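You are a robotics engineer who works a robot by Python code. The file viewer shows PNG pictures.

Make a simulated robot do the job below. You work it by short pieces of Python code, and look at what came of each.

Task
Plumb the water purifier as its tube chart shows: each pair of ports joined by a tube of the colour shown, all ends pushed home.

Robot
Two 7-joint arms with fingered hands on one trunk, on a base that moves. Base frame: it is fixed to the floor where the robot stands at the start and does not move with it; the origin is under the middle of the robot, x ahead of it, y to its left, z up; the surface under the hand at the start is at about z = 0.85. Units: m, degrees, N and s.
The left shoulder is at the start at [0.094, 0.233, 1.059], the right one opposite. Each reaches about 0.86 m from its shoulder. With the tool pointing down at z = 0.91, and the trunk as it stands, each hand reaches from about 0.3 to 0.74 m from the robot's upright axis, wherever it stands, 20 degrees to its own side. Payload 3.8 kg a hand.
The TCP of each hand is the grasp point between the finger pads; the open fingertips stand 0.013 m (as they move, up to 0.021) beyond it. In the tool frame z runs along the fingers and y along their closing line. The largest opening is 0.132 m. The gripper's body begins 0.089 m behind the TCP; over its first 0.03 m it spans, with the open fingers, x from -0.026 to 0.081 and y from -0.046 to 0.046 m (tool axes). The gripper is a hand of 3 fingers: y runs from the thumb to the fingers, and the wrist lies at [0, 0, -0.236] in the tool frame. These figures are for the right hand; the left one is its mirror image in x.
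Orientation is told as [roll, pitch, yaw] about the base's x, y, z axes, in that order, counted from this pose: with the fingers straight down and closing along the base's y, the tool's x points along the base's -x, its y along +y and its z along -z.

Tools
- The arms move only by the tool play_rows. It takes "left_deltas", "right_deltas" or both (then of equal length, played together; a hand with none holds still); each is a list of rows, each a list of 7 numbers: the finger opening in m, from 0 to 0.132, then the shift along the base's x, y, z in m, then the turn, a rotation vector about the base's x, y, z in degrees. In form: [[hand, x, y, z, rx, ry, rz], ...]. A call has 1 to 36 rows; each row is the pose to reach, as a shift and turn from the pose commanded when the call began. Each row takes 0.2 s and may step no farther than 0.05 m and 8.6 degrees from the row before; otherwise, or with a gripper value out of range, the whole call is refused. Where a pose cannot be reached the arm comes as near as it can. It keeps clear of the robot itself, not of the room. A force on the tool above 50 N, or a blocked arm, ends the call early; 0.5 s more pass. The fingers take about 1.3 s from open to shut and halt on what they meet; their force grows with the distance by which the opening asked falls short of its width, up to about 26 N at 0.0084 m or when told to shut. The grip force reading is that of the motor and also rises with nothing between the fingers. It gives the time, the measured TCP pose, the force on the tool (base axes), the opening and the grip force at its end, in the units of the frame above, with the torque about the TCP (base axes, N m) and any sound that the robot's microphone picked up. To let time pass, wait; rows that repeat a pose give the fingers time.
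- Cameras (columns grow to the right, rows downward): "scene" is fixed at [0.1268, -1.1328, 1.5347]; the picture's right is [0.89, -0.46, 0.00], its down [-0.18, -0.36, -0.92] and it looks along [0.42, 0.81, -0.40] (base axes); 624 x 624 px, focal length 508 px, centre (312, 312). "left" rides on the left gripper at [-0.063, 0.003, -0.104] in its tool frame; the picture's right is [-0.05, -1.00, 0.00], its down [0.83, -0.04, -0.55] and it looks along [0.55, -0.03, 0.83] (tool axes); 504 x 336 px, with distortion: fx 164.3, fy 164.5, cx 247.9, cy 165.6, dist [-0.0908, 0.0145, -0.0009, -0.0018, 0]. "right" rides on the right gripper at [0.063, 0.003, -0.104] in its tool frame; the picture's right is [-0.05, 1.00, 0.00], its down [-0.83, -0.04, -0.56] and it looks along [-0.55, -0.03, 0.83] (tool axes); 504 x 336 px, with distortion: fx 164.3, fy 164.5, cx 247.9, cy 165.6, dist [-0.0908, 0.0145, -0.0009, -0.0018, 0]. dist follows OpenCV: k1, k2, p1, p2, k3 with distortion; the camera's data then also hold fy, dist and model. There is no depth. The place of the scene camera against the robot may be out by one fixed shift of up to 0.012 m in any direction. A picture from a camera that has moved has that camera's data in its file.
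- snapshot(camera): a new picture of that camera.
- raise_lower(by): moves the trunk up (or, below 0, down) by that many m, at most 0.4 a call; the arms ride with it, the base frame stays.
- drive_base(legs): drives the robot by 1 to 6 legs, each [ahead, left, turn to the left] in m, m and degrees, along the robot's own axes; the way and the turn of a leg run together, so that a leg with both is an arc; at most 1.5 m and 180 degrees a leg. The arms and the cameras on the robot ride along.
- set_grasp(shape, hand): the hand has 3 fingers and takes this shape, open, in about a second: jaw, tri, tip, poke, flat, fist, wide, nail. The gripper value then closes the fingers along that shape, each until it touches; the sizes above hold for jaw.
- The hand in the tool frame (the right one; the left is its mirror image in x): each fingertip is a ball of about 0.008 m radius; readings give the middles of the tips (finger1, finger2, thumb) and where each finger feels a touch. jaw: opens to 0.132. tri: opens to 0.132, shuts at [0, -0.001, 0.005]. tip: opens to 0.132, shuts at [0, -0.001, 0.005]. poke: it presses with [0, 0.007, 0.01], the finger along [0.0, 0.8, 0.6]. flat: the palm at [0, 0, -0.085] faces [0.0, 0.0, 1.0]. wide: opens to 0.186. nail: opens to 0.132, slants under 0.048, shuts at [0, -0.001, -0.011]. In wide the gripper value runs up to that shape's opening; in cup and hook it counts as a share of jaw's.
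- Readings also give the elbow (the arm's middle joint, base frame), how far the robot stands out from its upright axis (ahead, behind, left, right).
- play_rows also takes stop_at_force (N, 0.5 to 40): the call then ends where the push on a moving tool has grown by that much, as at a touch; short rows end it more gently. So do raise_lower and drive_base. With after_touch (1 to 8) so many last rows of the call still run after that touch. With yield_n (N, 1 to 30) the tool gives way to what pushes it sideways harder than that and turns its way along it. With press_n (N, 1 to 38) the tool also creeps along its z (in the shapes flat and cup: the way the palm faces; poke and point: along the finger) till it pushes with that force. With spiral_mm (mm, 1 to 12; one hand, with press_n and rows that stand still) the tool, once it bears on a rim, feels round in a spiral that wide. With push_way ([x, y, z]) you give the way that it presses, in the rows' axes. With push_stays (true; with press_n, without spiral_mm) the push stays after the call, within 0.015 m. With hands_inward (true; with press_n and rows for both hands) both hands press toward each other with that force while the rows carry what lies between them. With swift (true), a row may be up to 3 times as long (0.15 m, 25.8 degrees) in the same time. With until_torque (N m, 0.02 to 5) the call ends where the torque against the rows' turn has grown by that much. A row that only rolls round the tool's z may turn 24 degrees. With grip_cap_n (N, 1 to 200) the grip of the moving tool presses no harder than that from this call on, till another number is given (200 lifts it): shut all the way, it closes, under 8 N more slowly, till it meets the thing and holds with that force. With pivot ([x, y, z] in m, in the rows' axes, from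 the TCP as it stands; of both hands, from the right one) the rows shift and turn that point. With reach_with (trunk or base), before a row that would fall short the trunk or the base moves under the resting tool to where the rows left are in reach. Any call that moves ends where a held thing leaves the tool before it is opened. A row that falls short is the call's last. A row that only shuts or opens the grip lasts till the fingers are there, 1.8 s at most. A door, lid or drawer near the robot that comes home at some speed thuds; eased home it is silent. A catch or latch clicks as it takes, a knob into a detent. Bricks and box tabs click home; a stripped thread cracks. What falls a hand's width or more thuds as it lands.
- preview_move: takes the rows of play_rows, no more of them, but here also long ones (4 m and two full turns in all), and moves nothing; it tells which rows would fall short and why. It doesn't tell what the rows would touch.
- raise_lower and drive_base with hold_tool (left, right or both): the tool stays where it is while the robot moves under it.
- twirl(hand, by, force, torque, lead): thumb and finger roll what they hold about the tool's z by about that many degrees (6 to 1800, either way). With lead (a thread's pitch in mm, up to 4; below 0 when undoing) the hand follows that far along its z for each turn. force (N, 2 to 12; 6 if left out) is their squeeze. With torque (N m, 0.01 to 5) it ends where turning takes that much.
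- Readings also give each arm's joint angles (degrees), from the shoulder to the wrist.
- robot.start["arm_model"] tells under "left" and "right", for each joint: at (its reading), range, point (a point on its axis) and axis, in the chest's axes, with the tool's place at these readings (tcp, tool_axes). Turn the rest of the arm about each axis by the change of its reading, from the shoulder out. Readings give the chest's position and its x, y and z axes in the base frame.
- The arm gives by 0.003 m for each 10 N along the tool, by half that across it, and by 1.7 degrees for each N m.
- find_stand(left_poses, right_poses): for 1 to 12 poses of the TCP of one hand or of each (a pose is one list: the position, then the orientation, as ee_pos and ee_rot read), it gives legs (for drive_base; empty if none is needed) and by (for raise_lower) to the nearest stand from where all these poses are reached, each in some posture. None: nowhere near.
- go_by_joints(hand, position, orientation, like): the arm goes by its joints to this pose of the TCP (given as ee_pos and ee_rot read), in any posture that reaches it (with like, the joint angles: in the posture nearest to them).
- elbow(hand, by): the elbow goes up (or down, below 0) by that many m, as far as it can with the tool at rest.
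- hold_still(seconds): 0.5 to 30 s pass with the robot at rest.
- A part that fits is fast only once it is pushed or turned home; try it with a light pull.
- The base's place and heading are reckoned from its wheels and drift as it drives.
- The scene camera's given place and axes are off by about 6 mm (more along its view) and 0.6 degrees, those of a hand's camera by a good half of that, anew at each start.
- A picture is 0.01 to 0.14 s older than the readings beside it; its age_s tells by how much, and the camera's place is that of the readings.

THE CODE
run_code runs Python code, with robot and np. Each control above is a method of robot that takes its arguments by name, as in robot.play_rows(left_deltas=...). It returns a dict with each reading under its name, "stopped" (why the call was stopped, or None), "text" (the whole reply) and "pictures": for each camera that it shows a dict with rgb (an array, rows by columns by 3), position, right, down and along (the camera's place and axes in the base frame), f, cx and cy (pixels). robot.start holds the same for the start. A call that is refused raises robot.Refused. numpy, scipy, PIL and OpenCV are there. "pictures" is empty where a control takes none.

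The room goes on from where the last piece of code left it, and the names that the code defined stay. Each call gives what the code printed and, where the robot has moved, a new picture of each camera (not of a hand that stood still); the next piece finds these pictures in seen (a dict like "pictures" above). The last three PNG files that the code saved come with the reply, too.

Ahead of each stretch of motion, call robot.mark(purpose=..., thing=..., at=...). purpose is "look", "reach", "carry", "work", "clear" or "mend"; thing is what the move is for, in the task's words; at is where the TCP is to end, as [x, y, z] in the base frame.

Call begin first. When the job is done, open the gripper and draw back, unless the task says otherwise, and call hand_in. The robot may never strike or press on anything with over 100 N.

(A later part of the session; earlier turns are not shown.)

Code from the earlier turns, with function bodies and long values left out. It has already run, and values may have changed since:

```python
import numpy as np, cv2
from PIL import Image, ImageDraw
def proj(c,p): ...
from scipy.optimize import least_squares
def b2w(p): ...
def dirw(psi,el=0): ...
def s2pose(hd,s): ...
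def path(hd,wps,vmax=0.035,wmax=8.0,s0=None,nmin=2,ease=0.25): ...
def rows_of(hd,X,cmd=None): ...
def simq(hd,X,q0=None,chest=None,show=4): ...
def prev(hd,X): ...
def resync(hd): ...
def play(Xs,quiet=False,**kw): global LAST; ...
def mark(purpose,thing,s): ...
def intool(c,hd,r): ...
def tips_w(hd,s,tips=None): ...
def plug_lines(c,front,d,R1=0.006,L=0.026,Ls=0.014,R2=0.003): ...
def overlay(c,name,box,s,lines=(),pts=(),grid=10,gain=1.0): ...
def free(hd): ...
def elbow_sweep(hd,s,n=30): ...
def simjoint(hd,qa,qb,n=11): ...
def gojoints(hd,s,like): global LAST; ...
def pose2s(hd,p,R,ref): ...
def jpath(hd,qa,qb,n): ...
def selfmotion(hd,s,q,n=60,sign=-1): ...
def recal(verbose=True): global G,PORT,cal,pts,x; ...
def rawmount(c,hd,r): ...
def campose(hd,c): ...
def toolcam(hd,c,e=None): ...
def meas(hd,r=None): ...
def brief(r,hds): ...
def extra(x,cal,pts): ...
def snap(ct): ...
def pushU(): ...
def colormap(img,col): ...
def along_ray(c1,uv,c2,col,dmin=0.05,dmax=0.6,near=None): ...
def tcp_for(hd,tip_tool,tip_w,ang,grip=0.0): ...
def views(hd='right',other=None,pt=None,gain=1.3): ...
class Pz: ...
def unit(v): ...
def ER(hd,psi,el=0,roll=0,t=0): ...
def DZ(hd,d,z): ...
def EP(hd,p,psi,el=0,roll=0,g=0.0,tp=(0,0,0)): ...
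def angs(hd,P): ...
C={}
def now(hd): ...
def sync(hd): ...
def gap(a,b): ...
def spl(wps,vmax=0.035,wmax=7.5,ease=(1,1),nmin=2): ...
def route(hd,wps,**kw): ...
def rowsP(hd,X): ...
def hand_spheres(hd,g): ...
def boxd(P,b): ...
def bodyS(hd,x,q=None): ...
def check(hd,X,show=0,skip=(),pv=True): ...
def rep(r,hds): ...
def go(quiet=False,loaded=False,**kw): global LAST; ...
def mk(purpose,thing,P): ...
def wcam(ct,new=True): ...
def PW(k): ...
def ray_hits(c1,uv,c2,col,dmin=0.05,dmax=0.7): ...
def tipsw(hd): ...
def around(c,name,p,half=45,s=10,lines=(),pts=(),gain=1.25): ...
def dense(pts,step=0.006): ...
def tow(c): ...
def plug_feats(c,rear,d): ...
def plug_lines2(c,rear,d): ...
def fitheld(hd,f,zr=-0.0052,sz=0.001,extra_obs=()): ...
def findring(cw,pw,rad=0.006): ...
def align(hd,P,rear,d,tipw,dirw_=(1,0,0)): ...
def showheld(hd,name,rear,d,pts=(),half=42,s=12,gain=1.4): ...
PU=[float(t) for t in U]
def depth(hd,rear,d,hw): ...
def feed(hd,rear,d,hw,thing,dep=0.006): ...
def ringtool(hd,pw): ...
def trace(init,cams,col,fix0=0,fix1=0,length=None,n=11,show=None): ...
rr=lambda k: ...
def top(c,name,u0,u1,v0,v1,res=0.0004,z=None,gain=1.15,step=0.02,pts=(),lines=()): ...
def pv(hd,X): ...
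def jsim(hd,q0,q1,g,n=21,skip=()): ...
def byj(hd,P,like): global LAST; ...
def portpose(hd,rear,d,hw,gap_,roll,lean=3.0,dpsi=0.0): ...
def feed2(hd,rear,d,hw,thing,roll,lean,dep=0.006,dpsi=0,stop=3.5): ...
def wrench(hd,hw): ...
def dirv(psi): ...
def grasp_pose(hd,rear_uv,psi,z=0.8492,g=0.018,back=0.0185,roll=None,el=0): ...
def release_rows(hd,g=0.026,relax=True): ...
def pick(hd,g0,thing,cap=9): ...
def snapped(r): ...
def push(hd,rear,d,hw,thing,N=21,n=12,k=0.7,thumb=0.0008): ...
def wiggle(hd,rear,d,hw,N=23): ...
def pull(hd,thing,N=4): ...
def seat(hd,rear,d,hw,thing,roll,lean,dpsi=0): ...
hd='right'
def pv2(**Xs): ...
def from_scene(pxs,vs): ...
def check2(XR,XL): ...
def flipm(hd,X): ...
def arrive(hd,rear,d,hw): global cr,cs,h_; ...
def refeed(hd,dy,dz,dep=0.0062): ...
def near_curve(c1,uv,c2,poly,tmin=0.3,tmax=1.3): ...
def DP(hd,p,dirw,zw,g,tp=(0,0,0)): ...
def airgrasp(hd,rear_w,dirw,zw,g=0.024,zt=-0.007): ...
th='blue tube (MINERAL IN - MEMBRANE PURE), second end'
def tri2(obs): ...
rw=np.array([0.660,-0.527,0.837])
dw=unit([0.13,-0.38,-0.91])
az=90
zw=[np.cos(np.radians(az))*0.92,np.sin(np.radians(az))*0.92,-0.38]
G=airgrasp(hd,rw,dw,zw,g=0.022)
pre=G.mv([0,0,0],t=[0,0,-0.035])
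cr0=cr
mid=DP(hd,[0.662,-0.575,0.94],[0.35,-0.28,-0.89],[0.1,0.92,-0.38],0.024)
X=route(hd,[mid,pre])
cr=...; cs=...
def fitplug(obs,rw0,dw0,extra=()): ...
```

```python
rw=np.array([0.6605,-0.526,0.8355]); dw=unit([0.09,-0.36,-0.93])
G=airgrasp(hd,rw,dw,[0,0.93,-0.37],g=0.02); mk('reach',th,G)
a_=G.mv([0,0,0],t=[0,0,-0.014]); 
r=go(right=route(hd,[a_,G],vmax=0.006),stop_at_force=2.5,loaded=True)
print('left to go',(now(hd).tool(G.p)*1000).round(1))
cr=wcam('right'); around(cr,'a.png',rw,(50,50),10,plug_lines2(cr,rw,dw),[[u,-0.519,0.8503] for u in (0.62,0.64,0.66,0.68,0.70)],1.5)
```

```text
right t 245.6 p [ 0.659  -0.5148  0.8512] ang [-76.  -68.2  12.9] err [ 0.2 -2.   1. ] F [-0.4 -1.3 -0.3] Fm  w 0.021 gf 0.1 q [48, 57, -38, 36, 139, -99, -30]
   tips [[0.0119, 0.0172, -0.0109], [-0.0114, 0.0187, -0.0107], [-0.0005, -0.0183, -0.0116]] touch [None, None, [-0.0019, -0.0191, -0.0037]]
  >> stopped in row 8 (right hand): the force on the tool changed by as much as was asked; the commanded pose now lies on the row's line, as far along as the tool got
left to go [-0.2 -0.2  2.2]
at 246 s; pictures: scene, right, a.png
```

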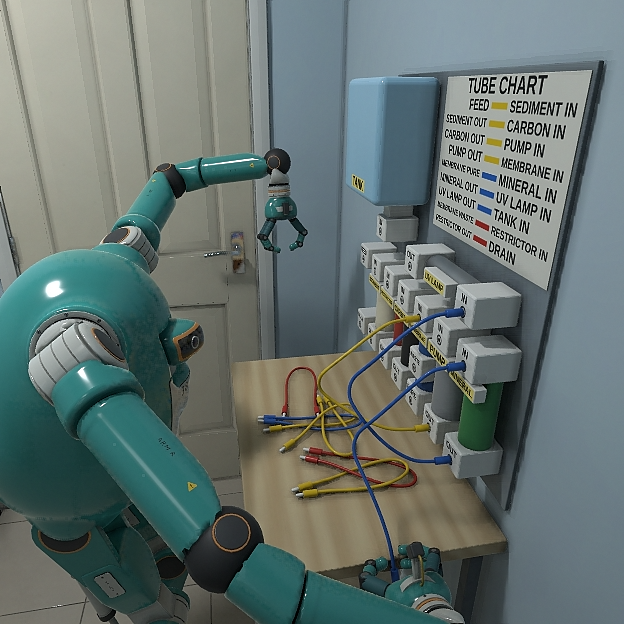

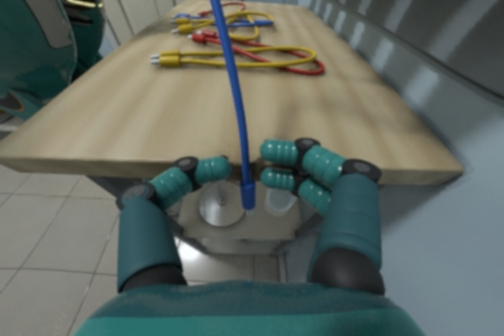

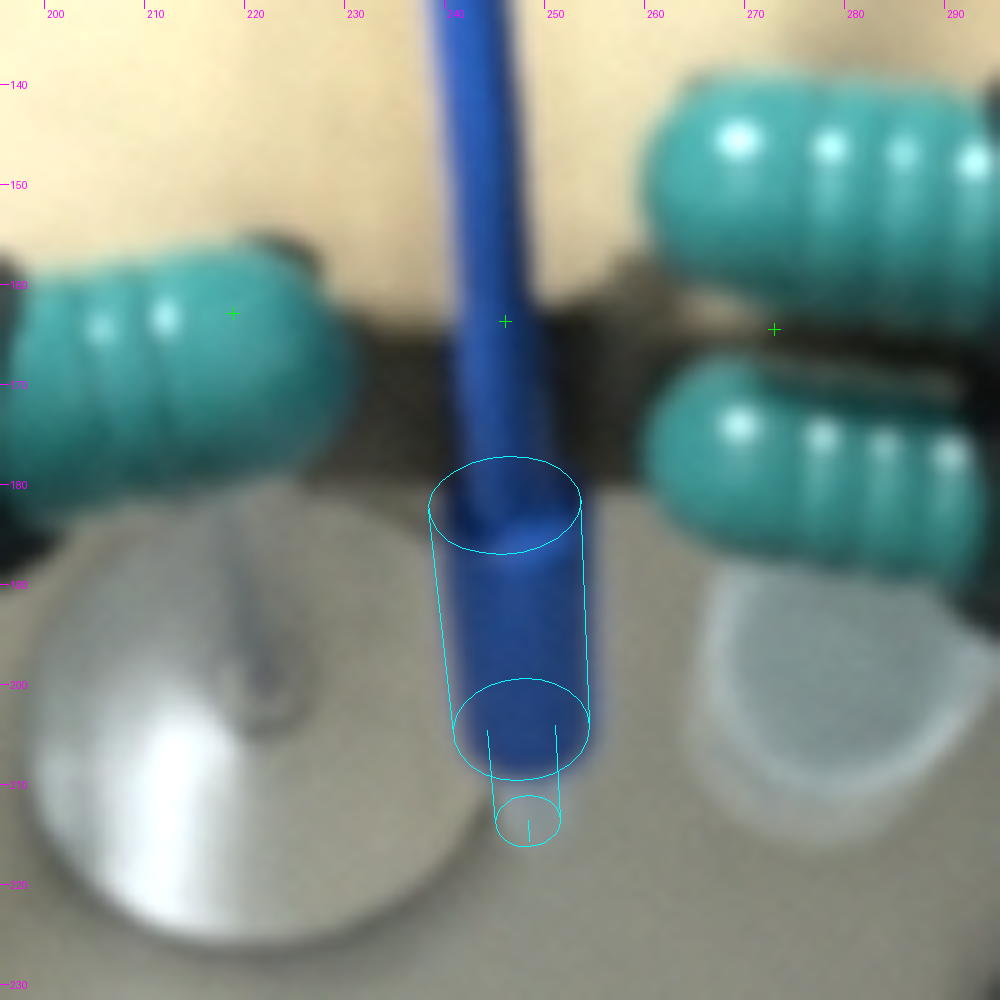

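```python
a=C[hd]; r=go(right=[a.mv([0,0,0],g=0)]*2,grip_cap_n=9,loaded=True)
cr=wcam('right'); overlay(cr,'a.png',(195,130,300,230),9,gain=1.5)
```

```text
right t 247.3 p [ 0.6586 -0.5159  0.8521] ang [-76.3 -68.2  12.8] err [-0.4 -1.1  1. ] F [-0.9 -3.   1.2] Fm [-0.3 -2.   0.9] w 0.0 gf 9.0 q [48, 57, -38, 36, 139, -99, -30]
   tips [[0.0122, 0.0042, -0.0103], [-0.0114, 0.0057, -0.011], [0.0003, -0.0114, -0.0112]] touch [None, None, [-0.003, -0.0051, -0.0023]]
at 248 s; pictures: scene, right, a.png
```

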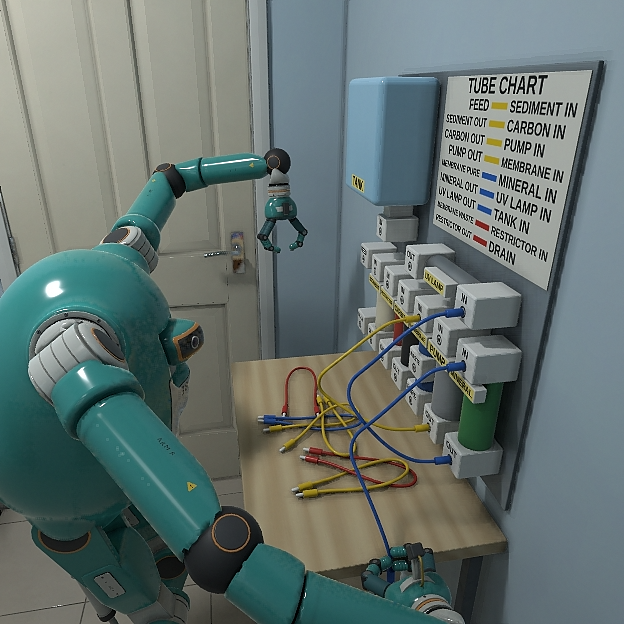

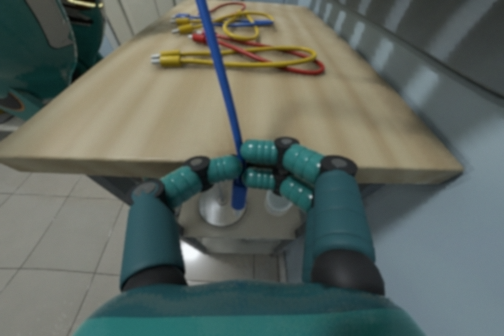

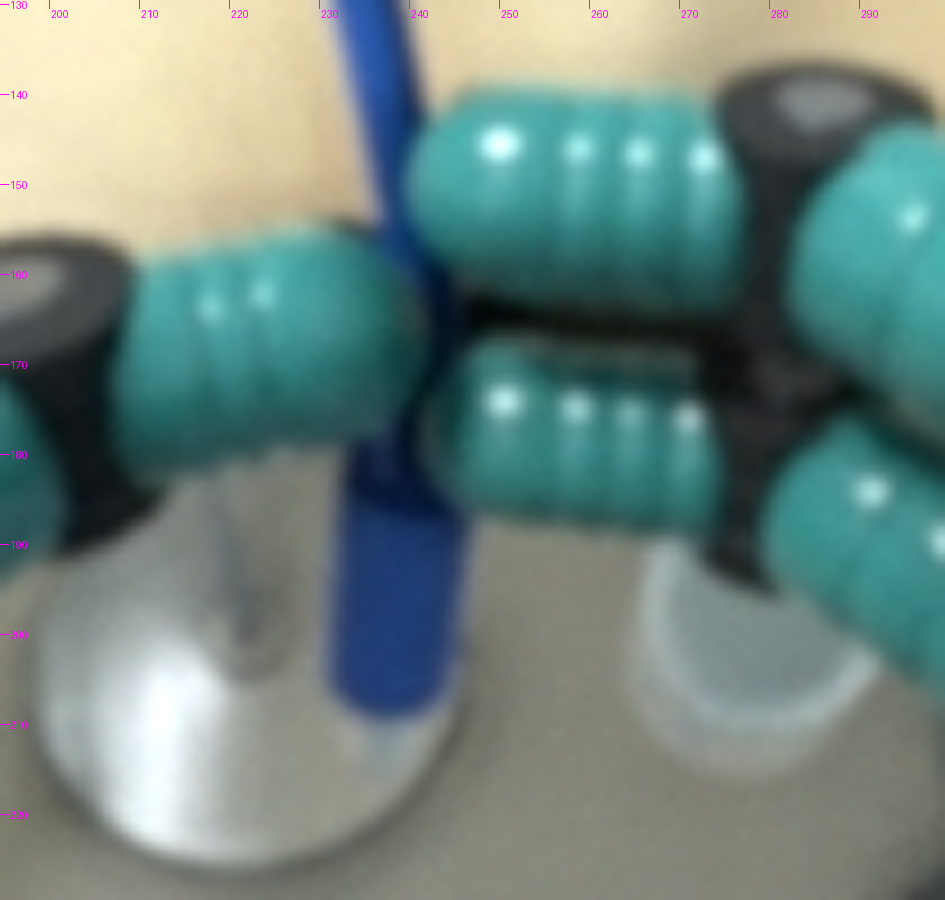

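```python
rear,d=fitheld(hd,[(239.6,186.3),(237.6,209.0),(236.9,216.3)],zr=-0.006)
hw=PW('pure'); pe=portpose(hd,rear,d,hw,0.02,-27,5); a=C[hd]
n0=a.mv([-0.004,0,0.006],t=[0,0,-0.014]); n1=DP(hd,[0.62,-0.545,0.94],[0.62,-0.2,-0.75],[0.15,0.68,-0.7],0); n2=EP(hd,[0.58,-0.49,1.07],12,-12,15,0); n3=EP(hd,[0.55,-0.375,1.155],45,0,0,0); n4=EP(hd,[0.575,-0.24,1.13],45,0,-10,0); n5=EP(hd,[0.635,-0.215,1.01],22,0,-23,0)
X=route(hd,[n0,n1,n2,n3,n4,n5,pe],vmax=0.033); flipm(hd,X)
print([round(np.linalg.norm(x.at([0.018,0,-0.006])-[0.753,-0.444,1.149]),2) for x in X[::3]])
if check(hd,X,show=6):
    mk('carry',th,pe); r=go(right=X); h_=arrive(hd,rear,d,hw)
```

```text
held: rear [-16.6  -4.7  -6. ] yaw,pitch [-8.4  0.8] tip [-57.1 -10.7  -5.4] res [ 0.  -0.  -0.1  0.   0.  -0.   0.   0.1]
flip margin 24 at 15
[np.float64(0.3), np.float64(0.27), np.float64(0.25), np.float64(0.23), np.float64(0.22), np.float64(0.21), np.float64(0.21), np.float64(0.24), np.float64(0.27), np.float64(0.29), np.float64(0.28)]
   0 [48, 56, -33, 32, 134, -104, -32] 0.0001
   6 [50, 68, -30, 53, 131, -112, -56] 0.0001
   12 [72, 85, -51, 86, 124, -105, -65] 0.0
   18 [108, 85, -67, 111, 121, -104, -69] 0.0
   24 [127, 52, -85, 109, 112, -93, -49] 0.0
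   30 [117, 33, -102, 86, 98, -90, -30] 0.0
   32 [114, 33, -103, 81, 96, -91, -32] 0.0
right rows 33 margin 2 ikerr 0.0001 q end [114, 33, -103, 81, 96, -91, -32] {'table': (0.012, 0, 9)}
   every row is in reach
right t 254.5 p [ 0.7009 -0.2639  0.9586] ang [ 10.    0.3 -27.2] err [-0.1  2.1  0.5] F [-0.8 -1.2 -0.3] Fm  w 0.0 gf 9.1 q [107, 34, -91, 81, 88, -99, -32]
   tips [[0.0128, 0.0041, -0.0098], [-0.0114, 0.0057, -0.011], [0.0003, -0.0114, -0.0112]] touch None
ring [0.  1.4 0. ] 0.31
at 255 s; pictures: scene, right, a.png, b.png
```

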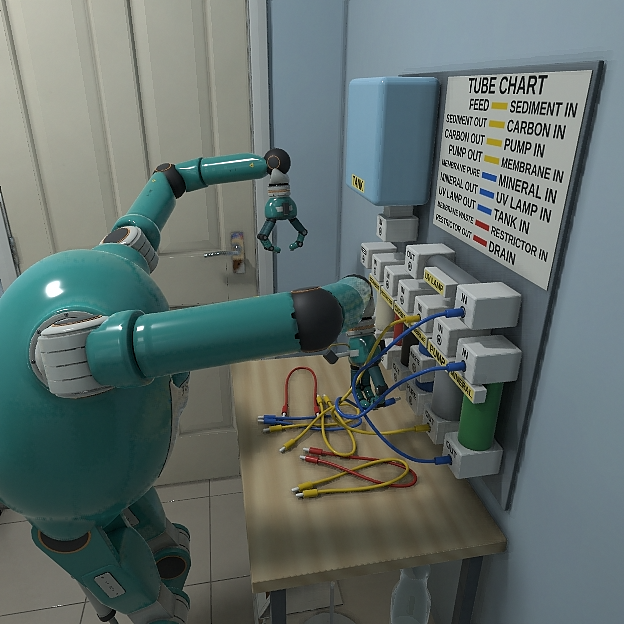

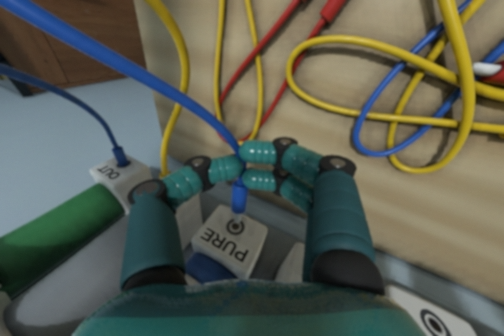

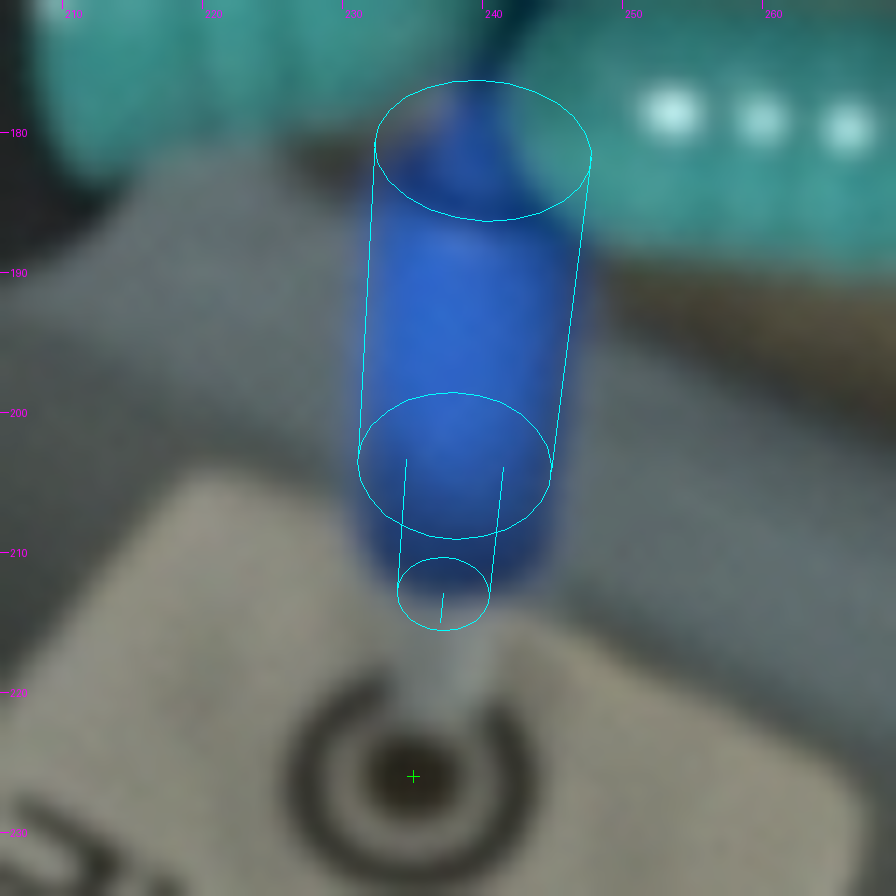

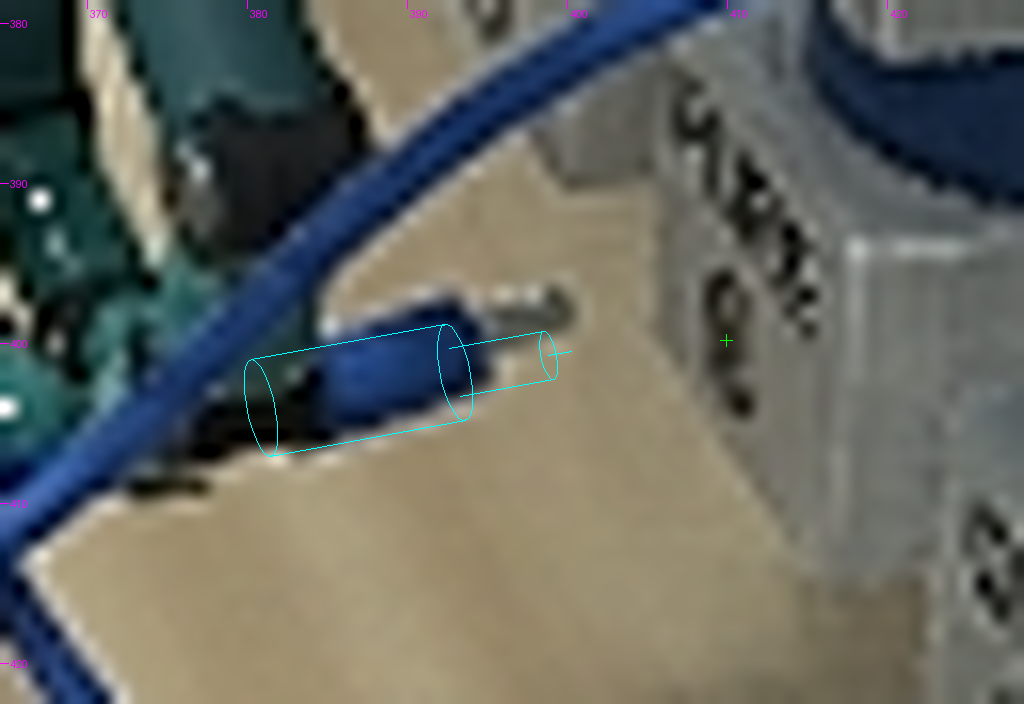

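```python
rear,d=fitheld(hd,[(239.0,187.0),(237.5,213.2),(236.9,222.6)],zr=-0.0062,extra_obs=[(cs,0.0409,np.array([400.3,397.4]),0.5)])
print(depth(hd,rear,d,h_))
overlay(cs,'a.png',(300,300,470,470),7,gain=1.3)
cl=wcam('left'); overlay(cl,'b.png',(160,170,300,310),8,gain=1.3)
Image.fromarray(wcam('right',False)['rgb']).resize((1260,840),Image.BICUBIC).save('c.png')
```

```text
held: rear [-18.3  -5.5  -6.1] yaw,pitch [-7.2 -7.9] tip [-58.5 -10.6 -11.7] res [ 0.   0.2 -0.1 -0.2  0.  -0.1  0.1 -0.7 -0.  -0.3]
[-19.3156   4.0964   5.6971]
at 255 s; pictures: a.png, b.png, c.png
```

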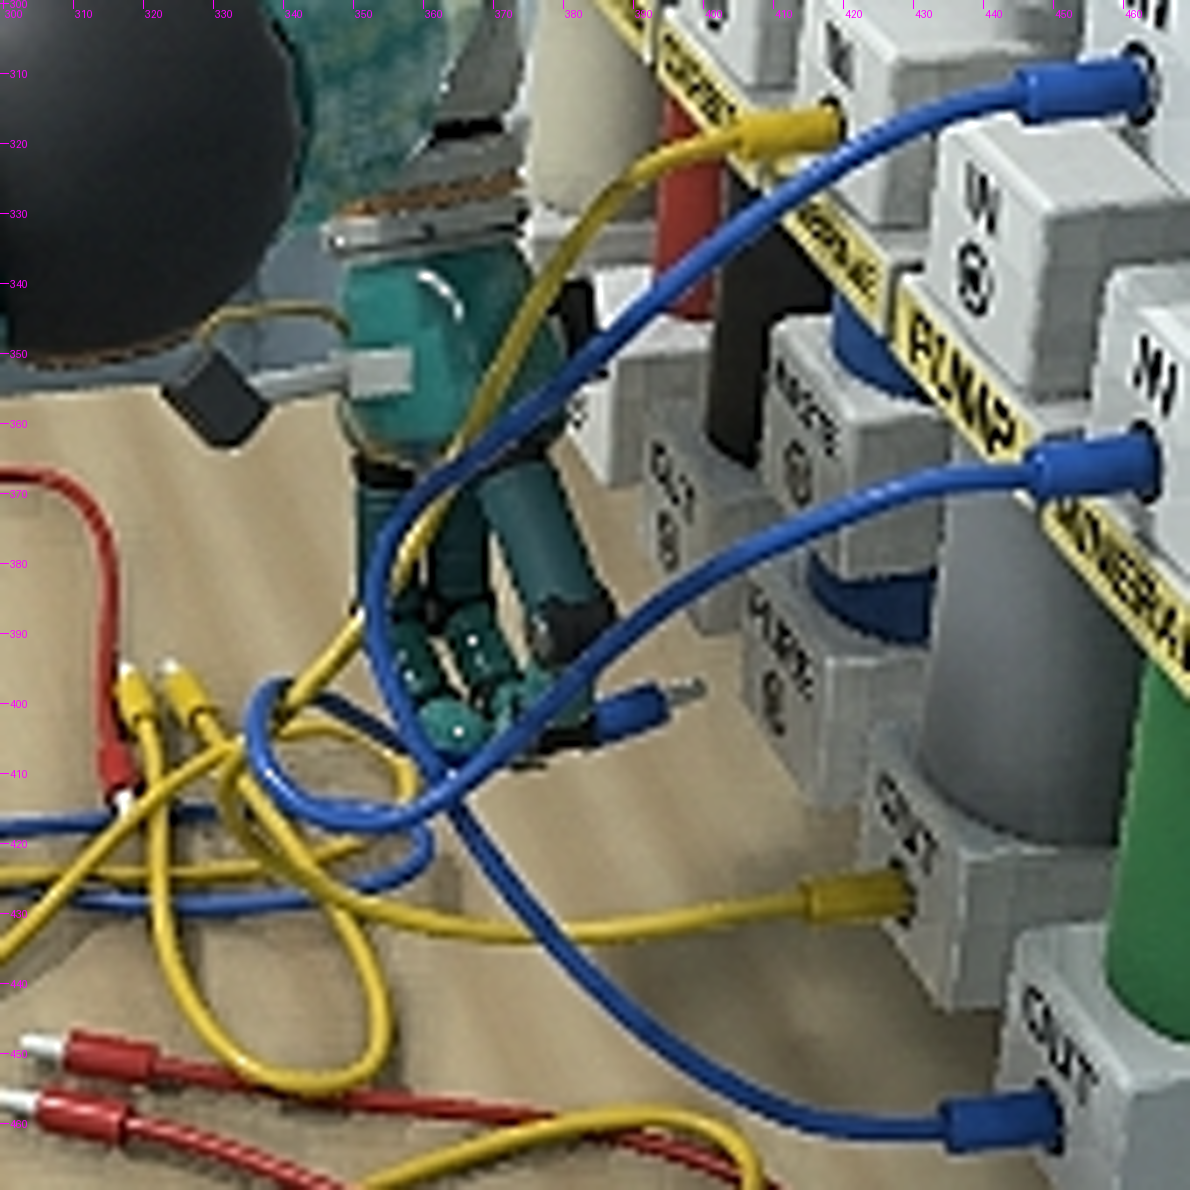

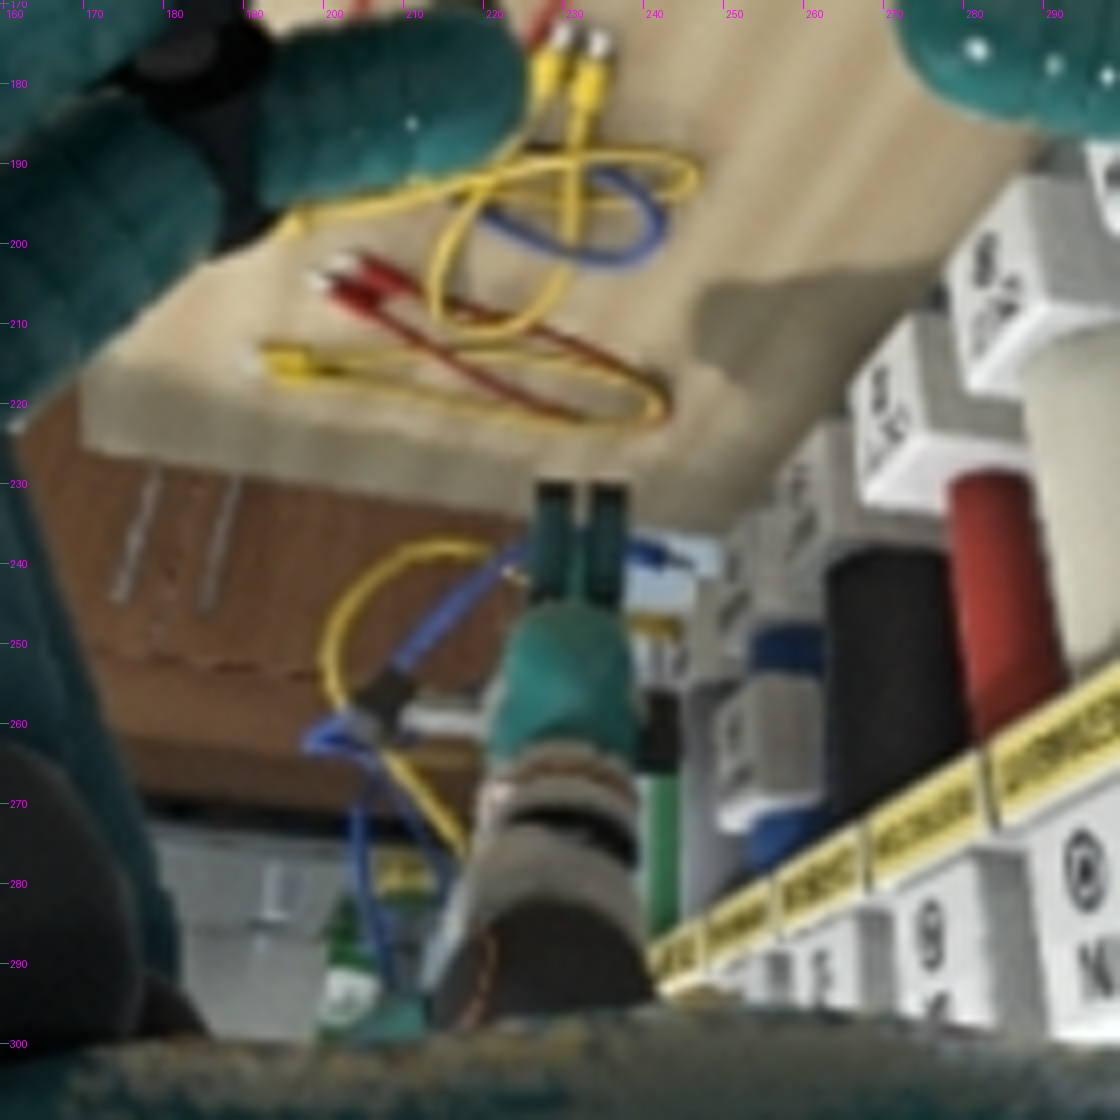

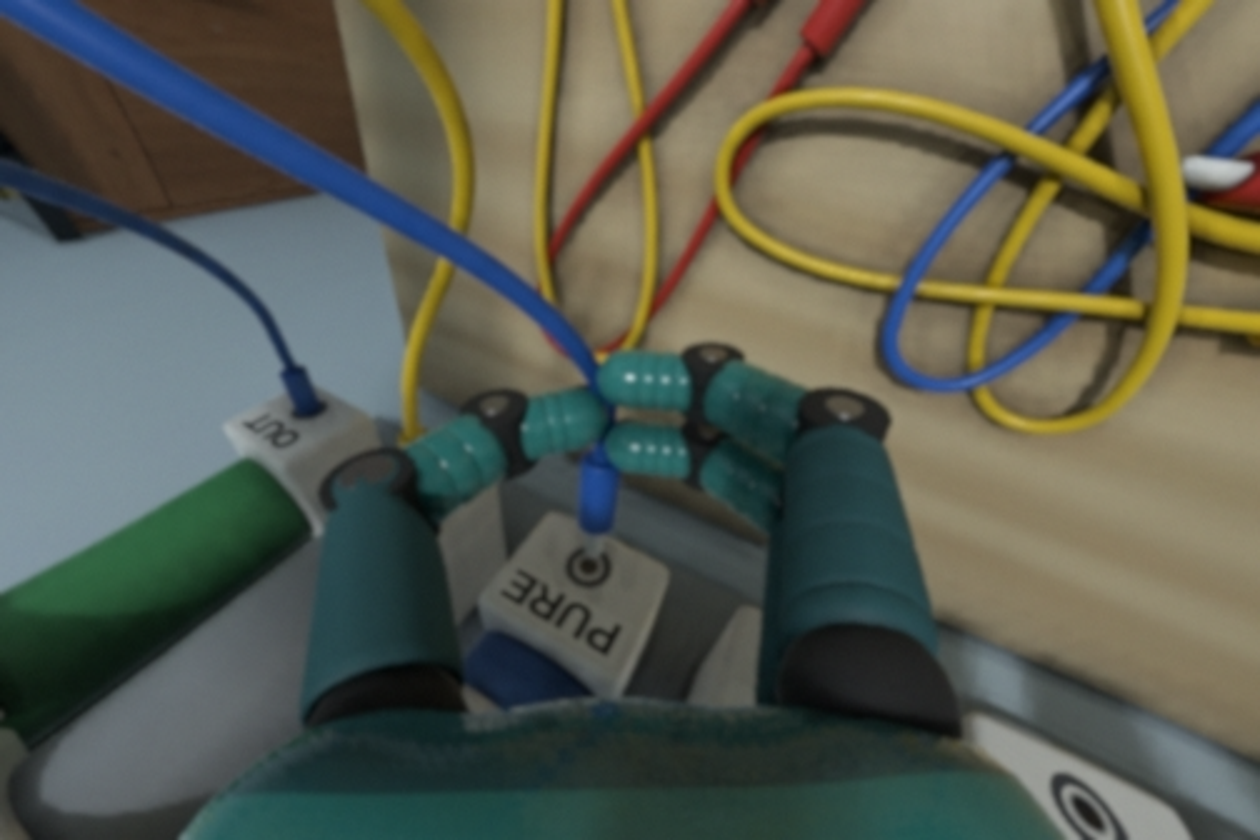

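```python
def push(hd,rear,d,hw,thing,N=21,n=12,k=0.7,thumb=0.0008,cap=0.006):
    P=now(hd); a=C[hd]; a.g=0; e=P.at(rear+d*0.0409)-P.at(rear); e[0]=0; e=e*k; ty=-P.R[:,1].copy(); ty[0]=0; e=e+ty*thumb
    n_=np.linalg.norm(e); e=e*min(1,cap/n_)
    mk('work',thing,P.mv([0.0154-depth(hd,rear,d,hw)[0]/1000,0,0])); print('side shift',(e*1000).round(1))
    r=go(**{hd:[a.mv(e*min(1,(i+1)/6)) for i in range(n)]},press_n=N,push_way=PU); C[hd].g=0; print('depth',depth(hd,rear,d,hw).round(1)); wrench(hd,hw); return r
th='blue tube at MEMBRANE PURE'
dp=feed2(hd,rear,d,h_,th,-27,3.5)
cr=wcam('right'); showheld(hd,'a.png',rear,d,[h_],half=32,s=14,gain=1.5); cs=wcam('scene'); P=now(hd); around(cs,'b.png',h_,(32,22),16,plug_lines2(cs,P.at(rear),P.R@d),[h_],1.3)
```

```text
right t 256.9 p [ 0.7238 -0.2662  0.9534] ang [  8.1  -0.3 -27. ] err [-2.1 -0.1 -0. ] F [-1.7 -0.8  0.9] Fm  w 0.0 gf 9.1 q [106, 30, -91, 72, 88, -99, -36]
   tips [[0.0128, 0.0041, -0.0098], [-0.0114, 0.0057, -0.011], [0.0003, -0.0114, -0.0112]] touch None
  >> stopped in row 7 (right hand): the force on the tool changed by as much as was asked; the commanded pose now lies on the row's line, as far along as the tool got
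depth [ 3.9 -0.1 -0.2]
at 257 s; pictures: scene, right, a.png, b.png
```

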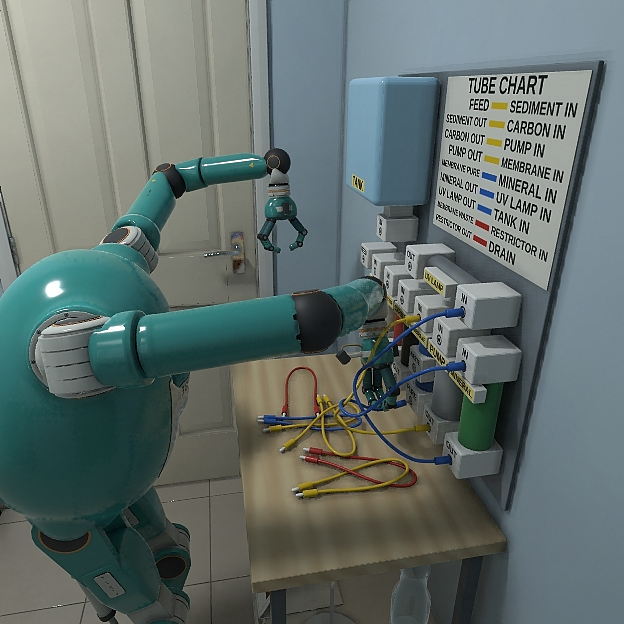

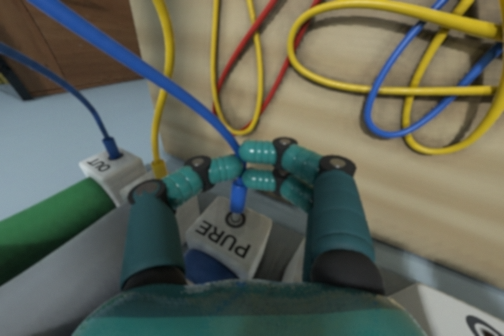

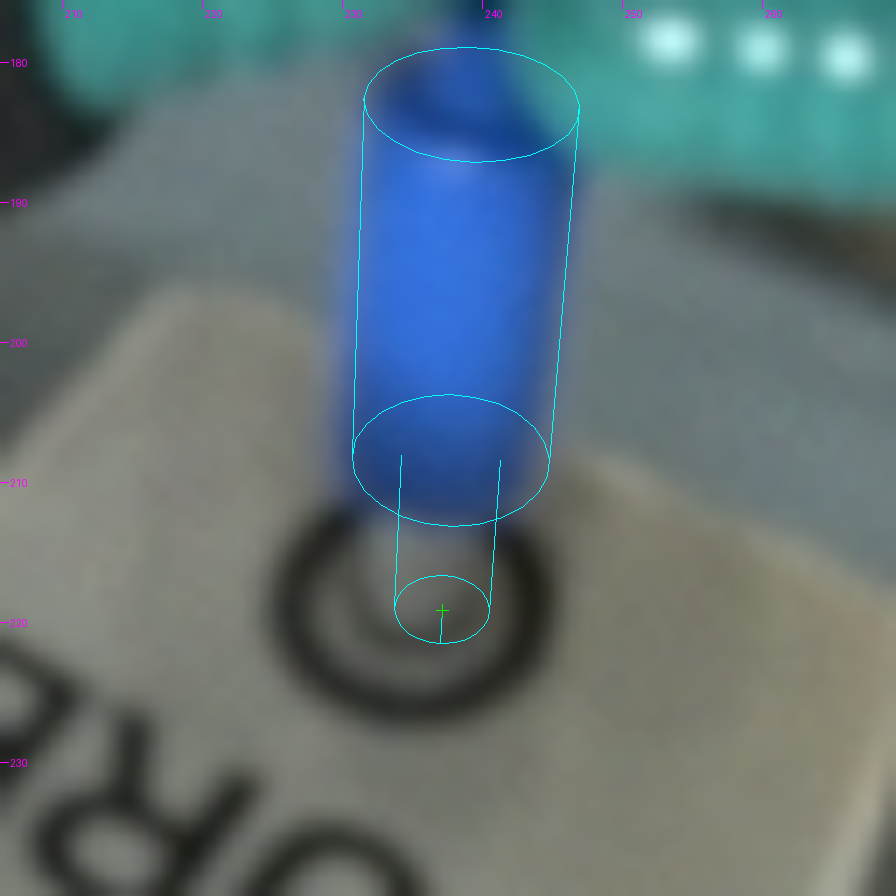

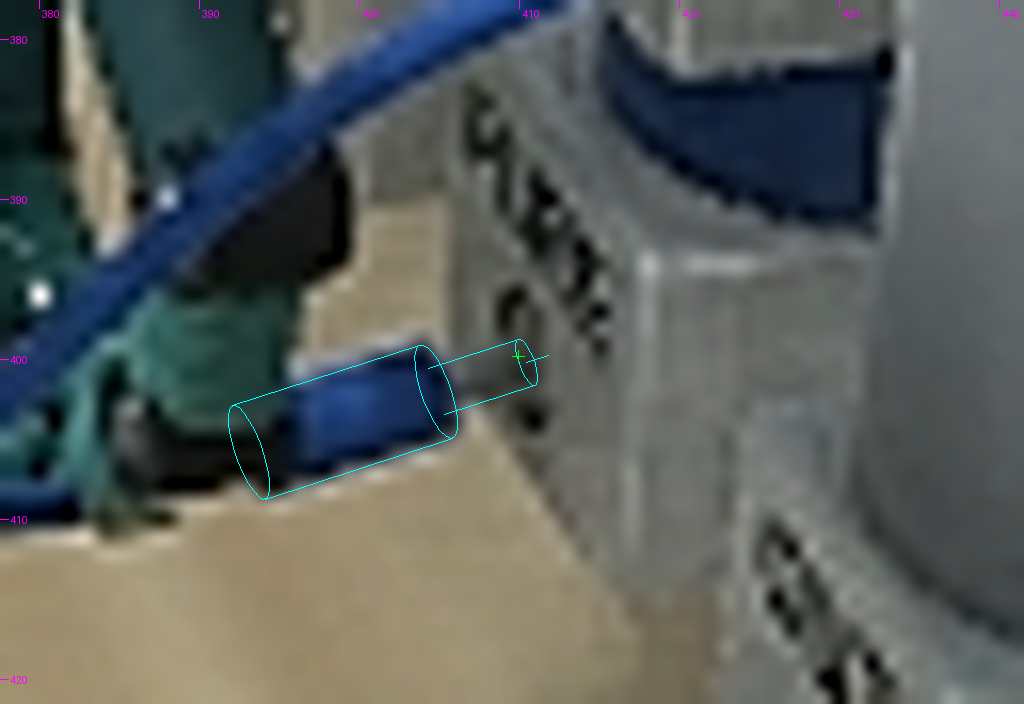

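```python
r=push(hd,rear,d,h_,th,k=0.8,thumb=0.002,cap=0.007,n=13); ok=snapped(r)
if ok: pull(hd,th)
cr=wcam('right'); showheld(hd,'a.png',rear,d,[h_],half=32,s=14,gain=1.5); cs=wcam('scene'); around(cs,'b.png',h_,(32,22),16,(),[h_],1.3)
```

```text
side shift [0.  1.2 6.6]
right t 259.8 p [ 0.7377 -0.2642  0.9598] ang [  8.3  -0.7 -27.1] err [13.8  0.8 -0.2] F [-19.3   0.6   0.3] Fm [-14.3   0.5   0.3] w 0.0 gf 8.5 q [106, 28, -91, 66, 87, -99, -40]
   tips [[0.0123, 0.0033, -0.0114], [-0.0114, 0.0057, -0.011], [0.0001, -0.0101, -0.0107]] touch [None, [-0.0153, -0.0009, -0.0064], None]
  >> heard: snap
depth [17.8  2.   5.8]
F [-14.3   0.5   0.3] M at hole [-0.03   0.033 -0.016]
right t 261.0 p [ 0.7314 -0.2644  0.9609] ang [  8.   -0.1 -27. ] err [-2.  -0.2  1.2] F [5.3 1.6 1.8] Fm [4.1 0.4 1.4] w 0.0 gf 9.1 q [106, 30, -90, 70, 87, -100, -38]
   tips [[0.0123, 0.0033, -0.0114], [-0.0114, 0.0057, -0.011], [0.0001, -0.0101, -0.0107]] touch None
pull moved mm -6.2
at 261 s; pictures: scene, right, a.png, b.png
```

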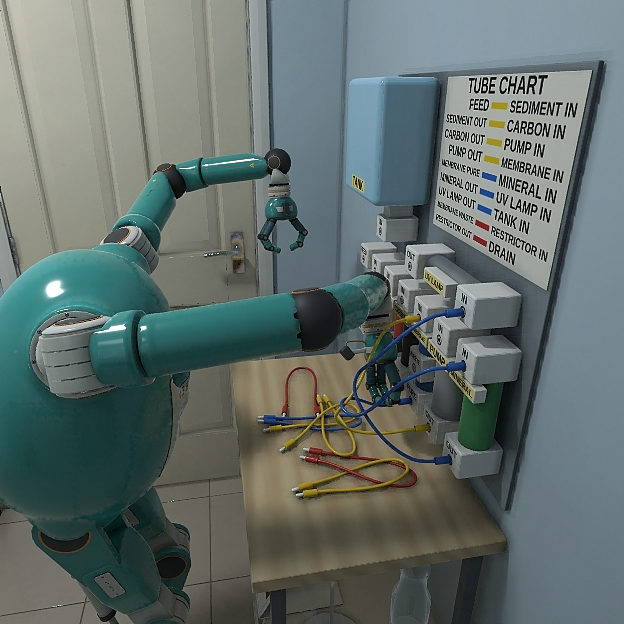

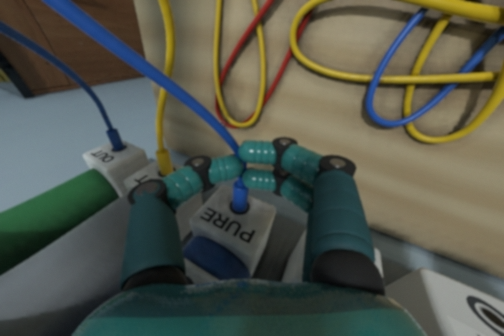

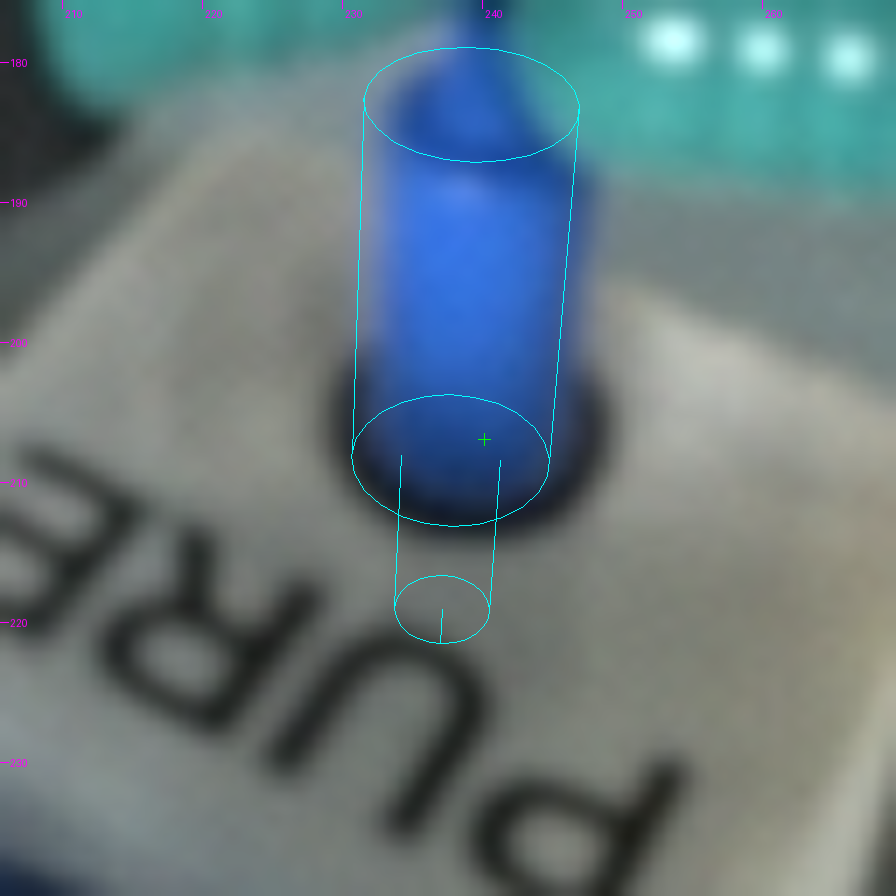

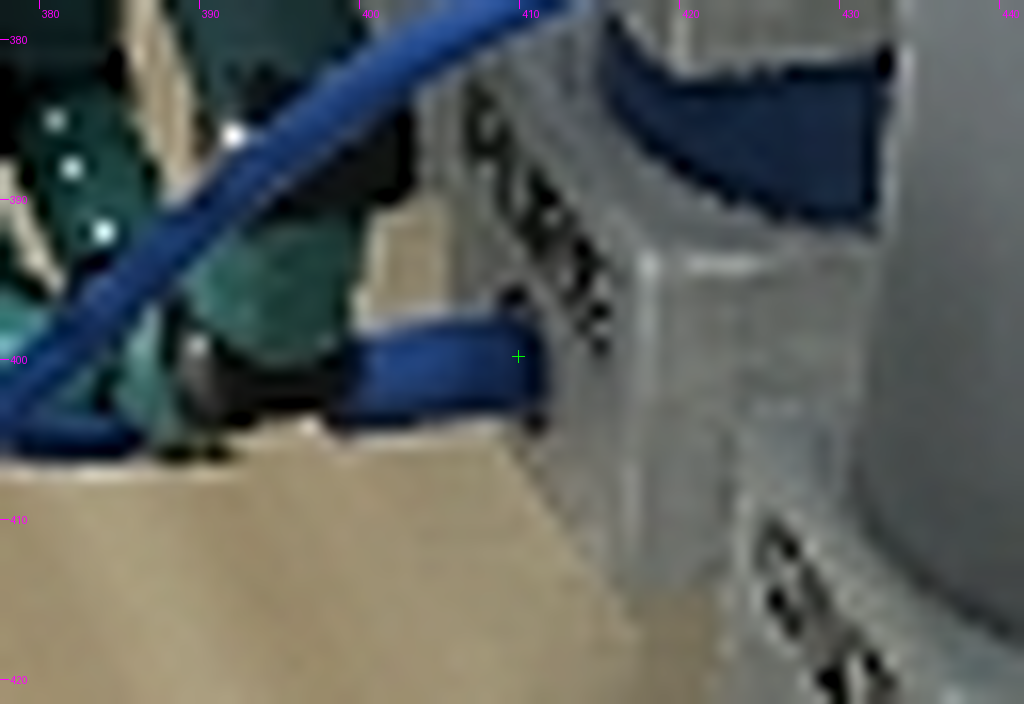

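```python
cl=wcam('left')
overlay(cs,'a.png',(300,300,470,470),7,gain=1.3)
overlay(cr,'b.png',(0,0,300,200),4,gain=1.3)
overlay(cl,'c.png',(180,220,270,305),11,gain=1.3)
```

```text
at 261 s; pictures: a.png, b.png, c.png
```

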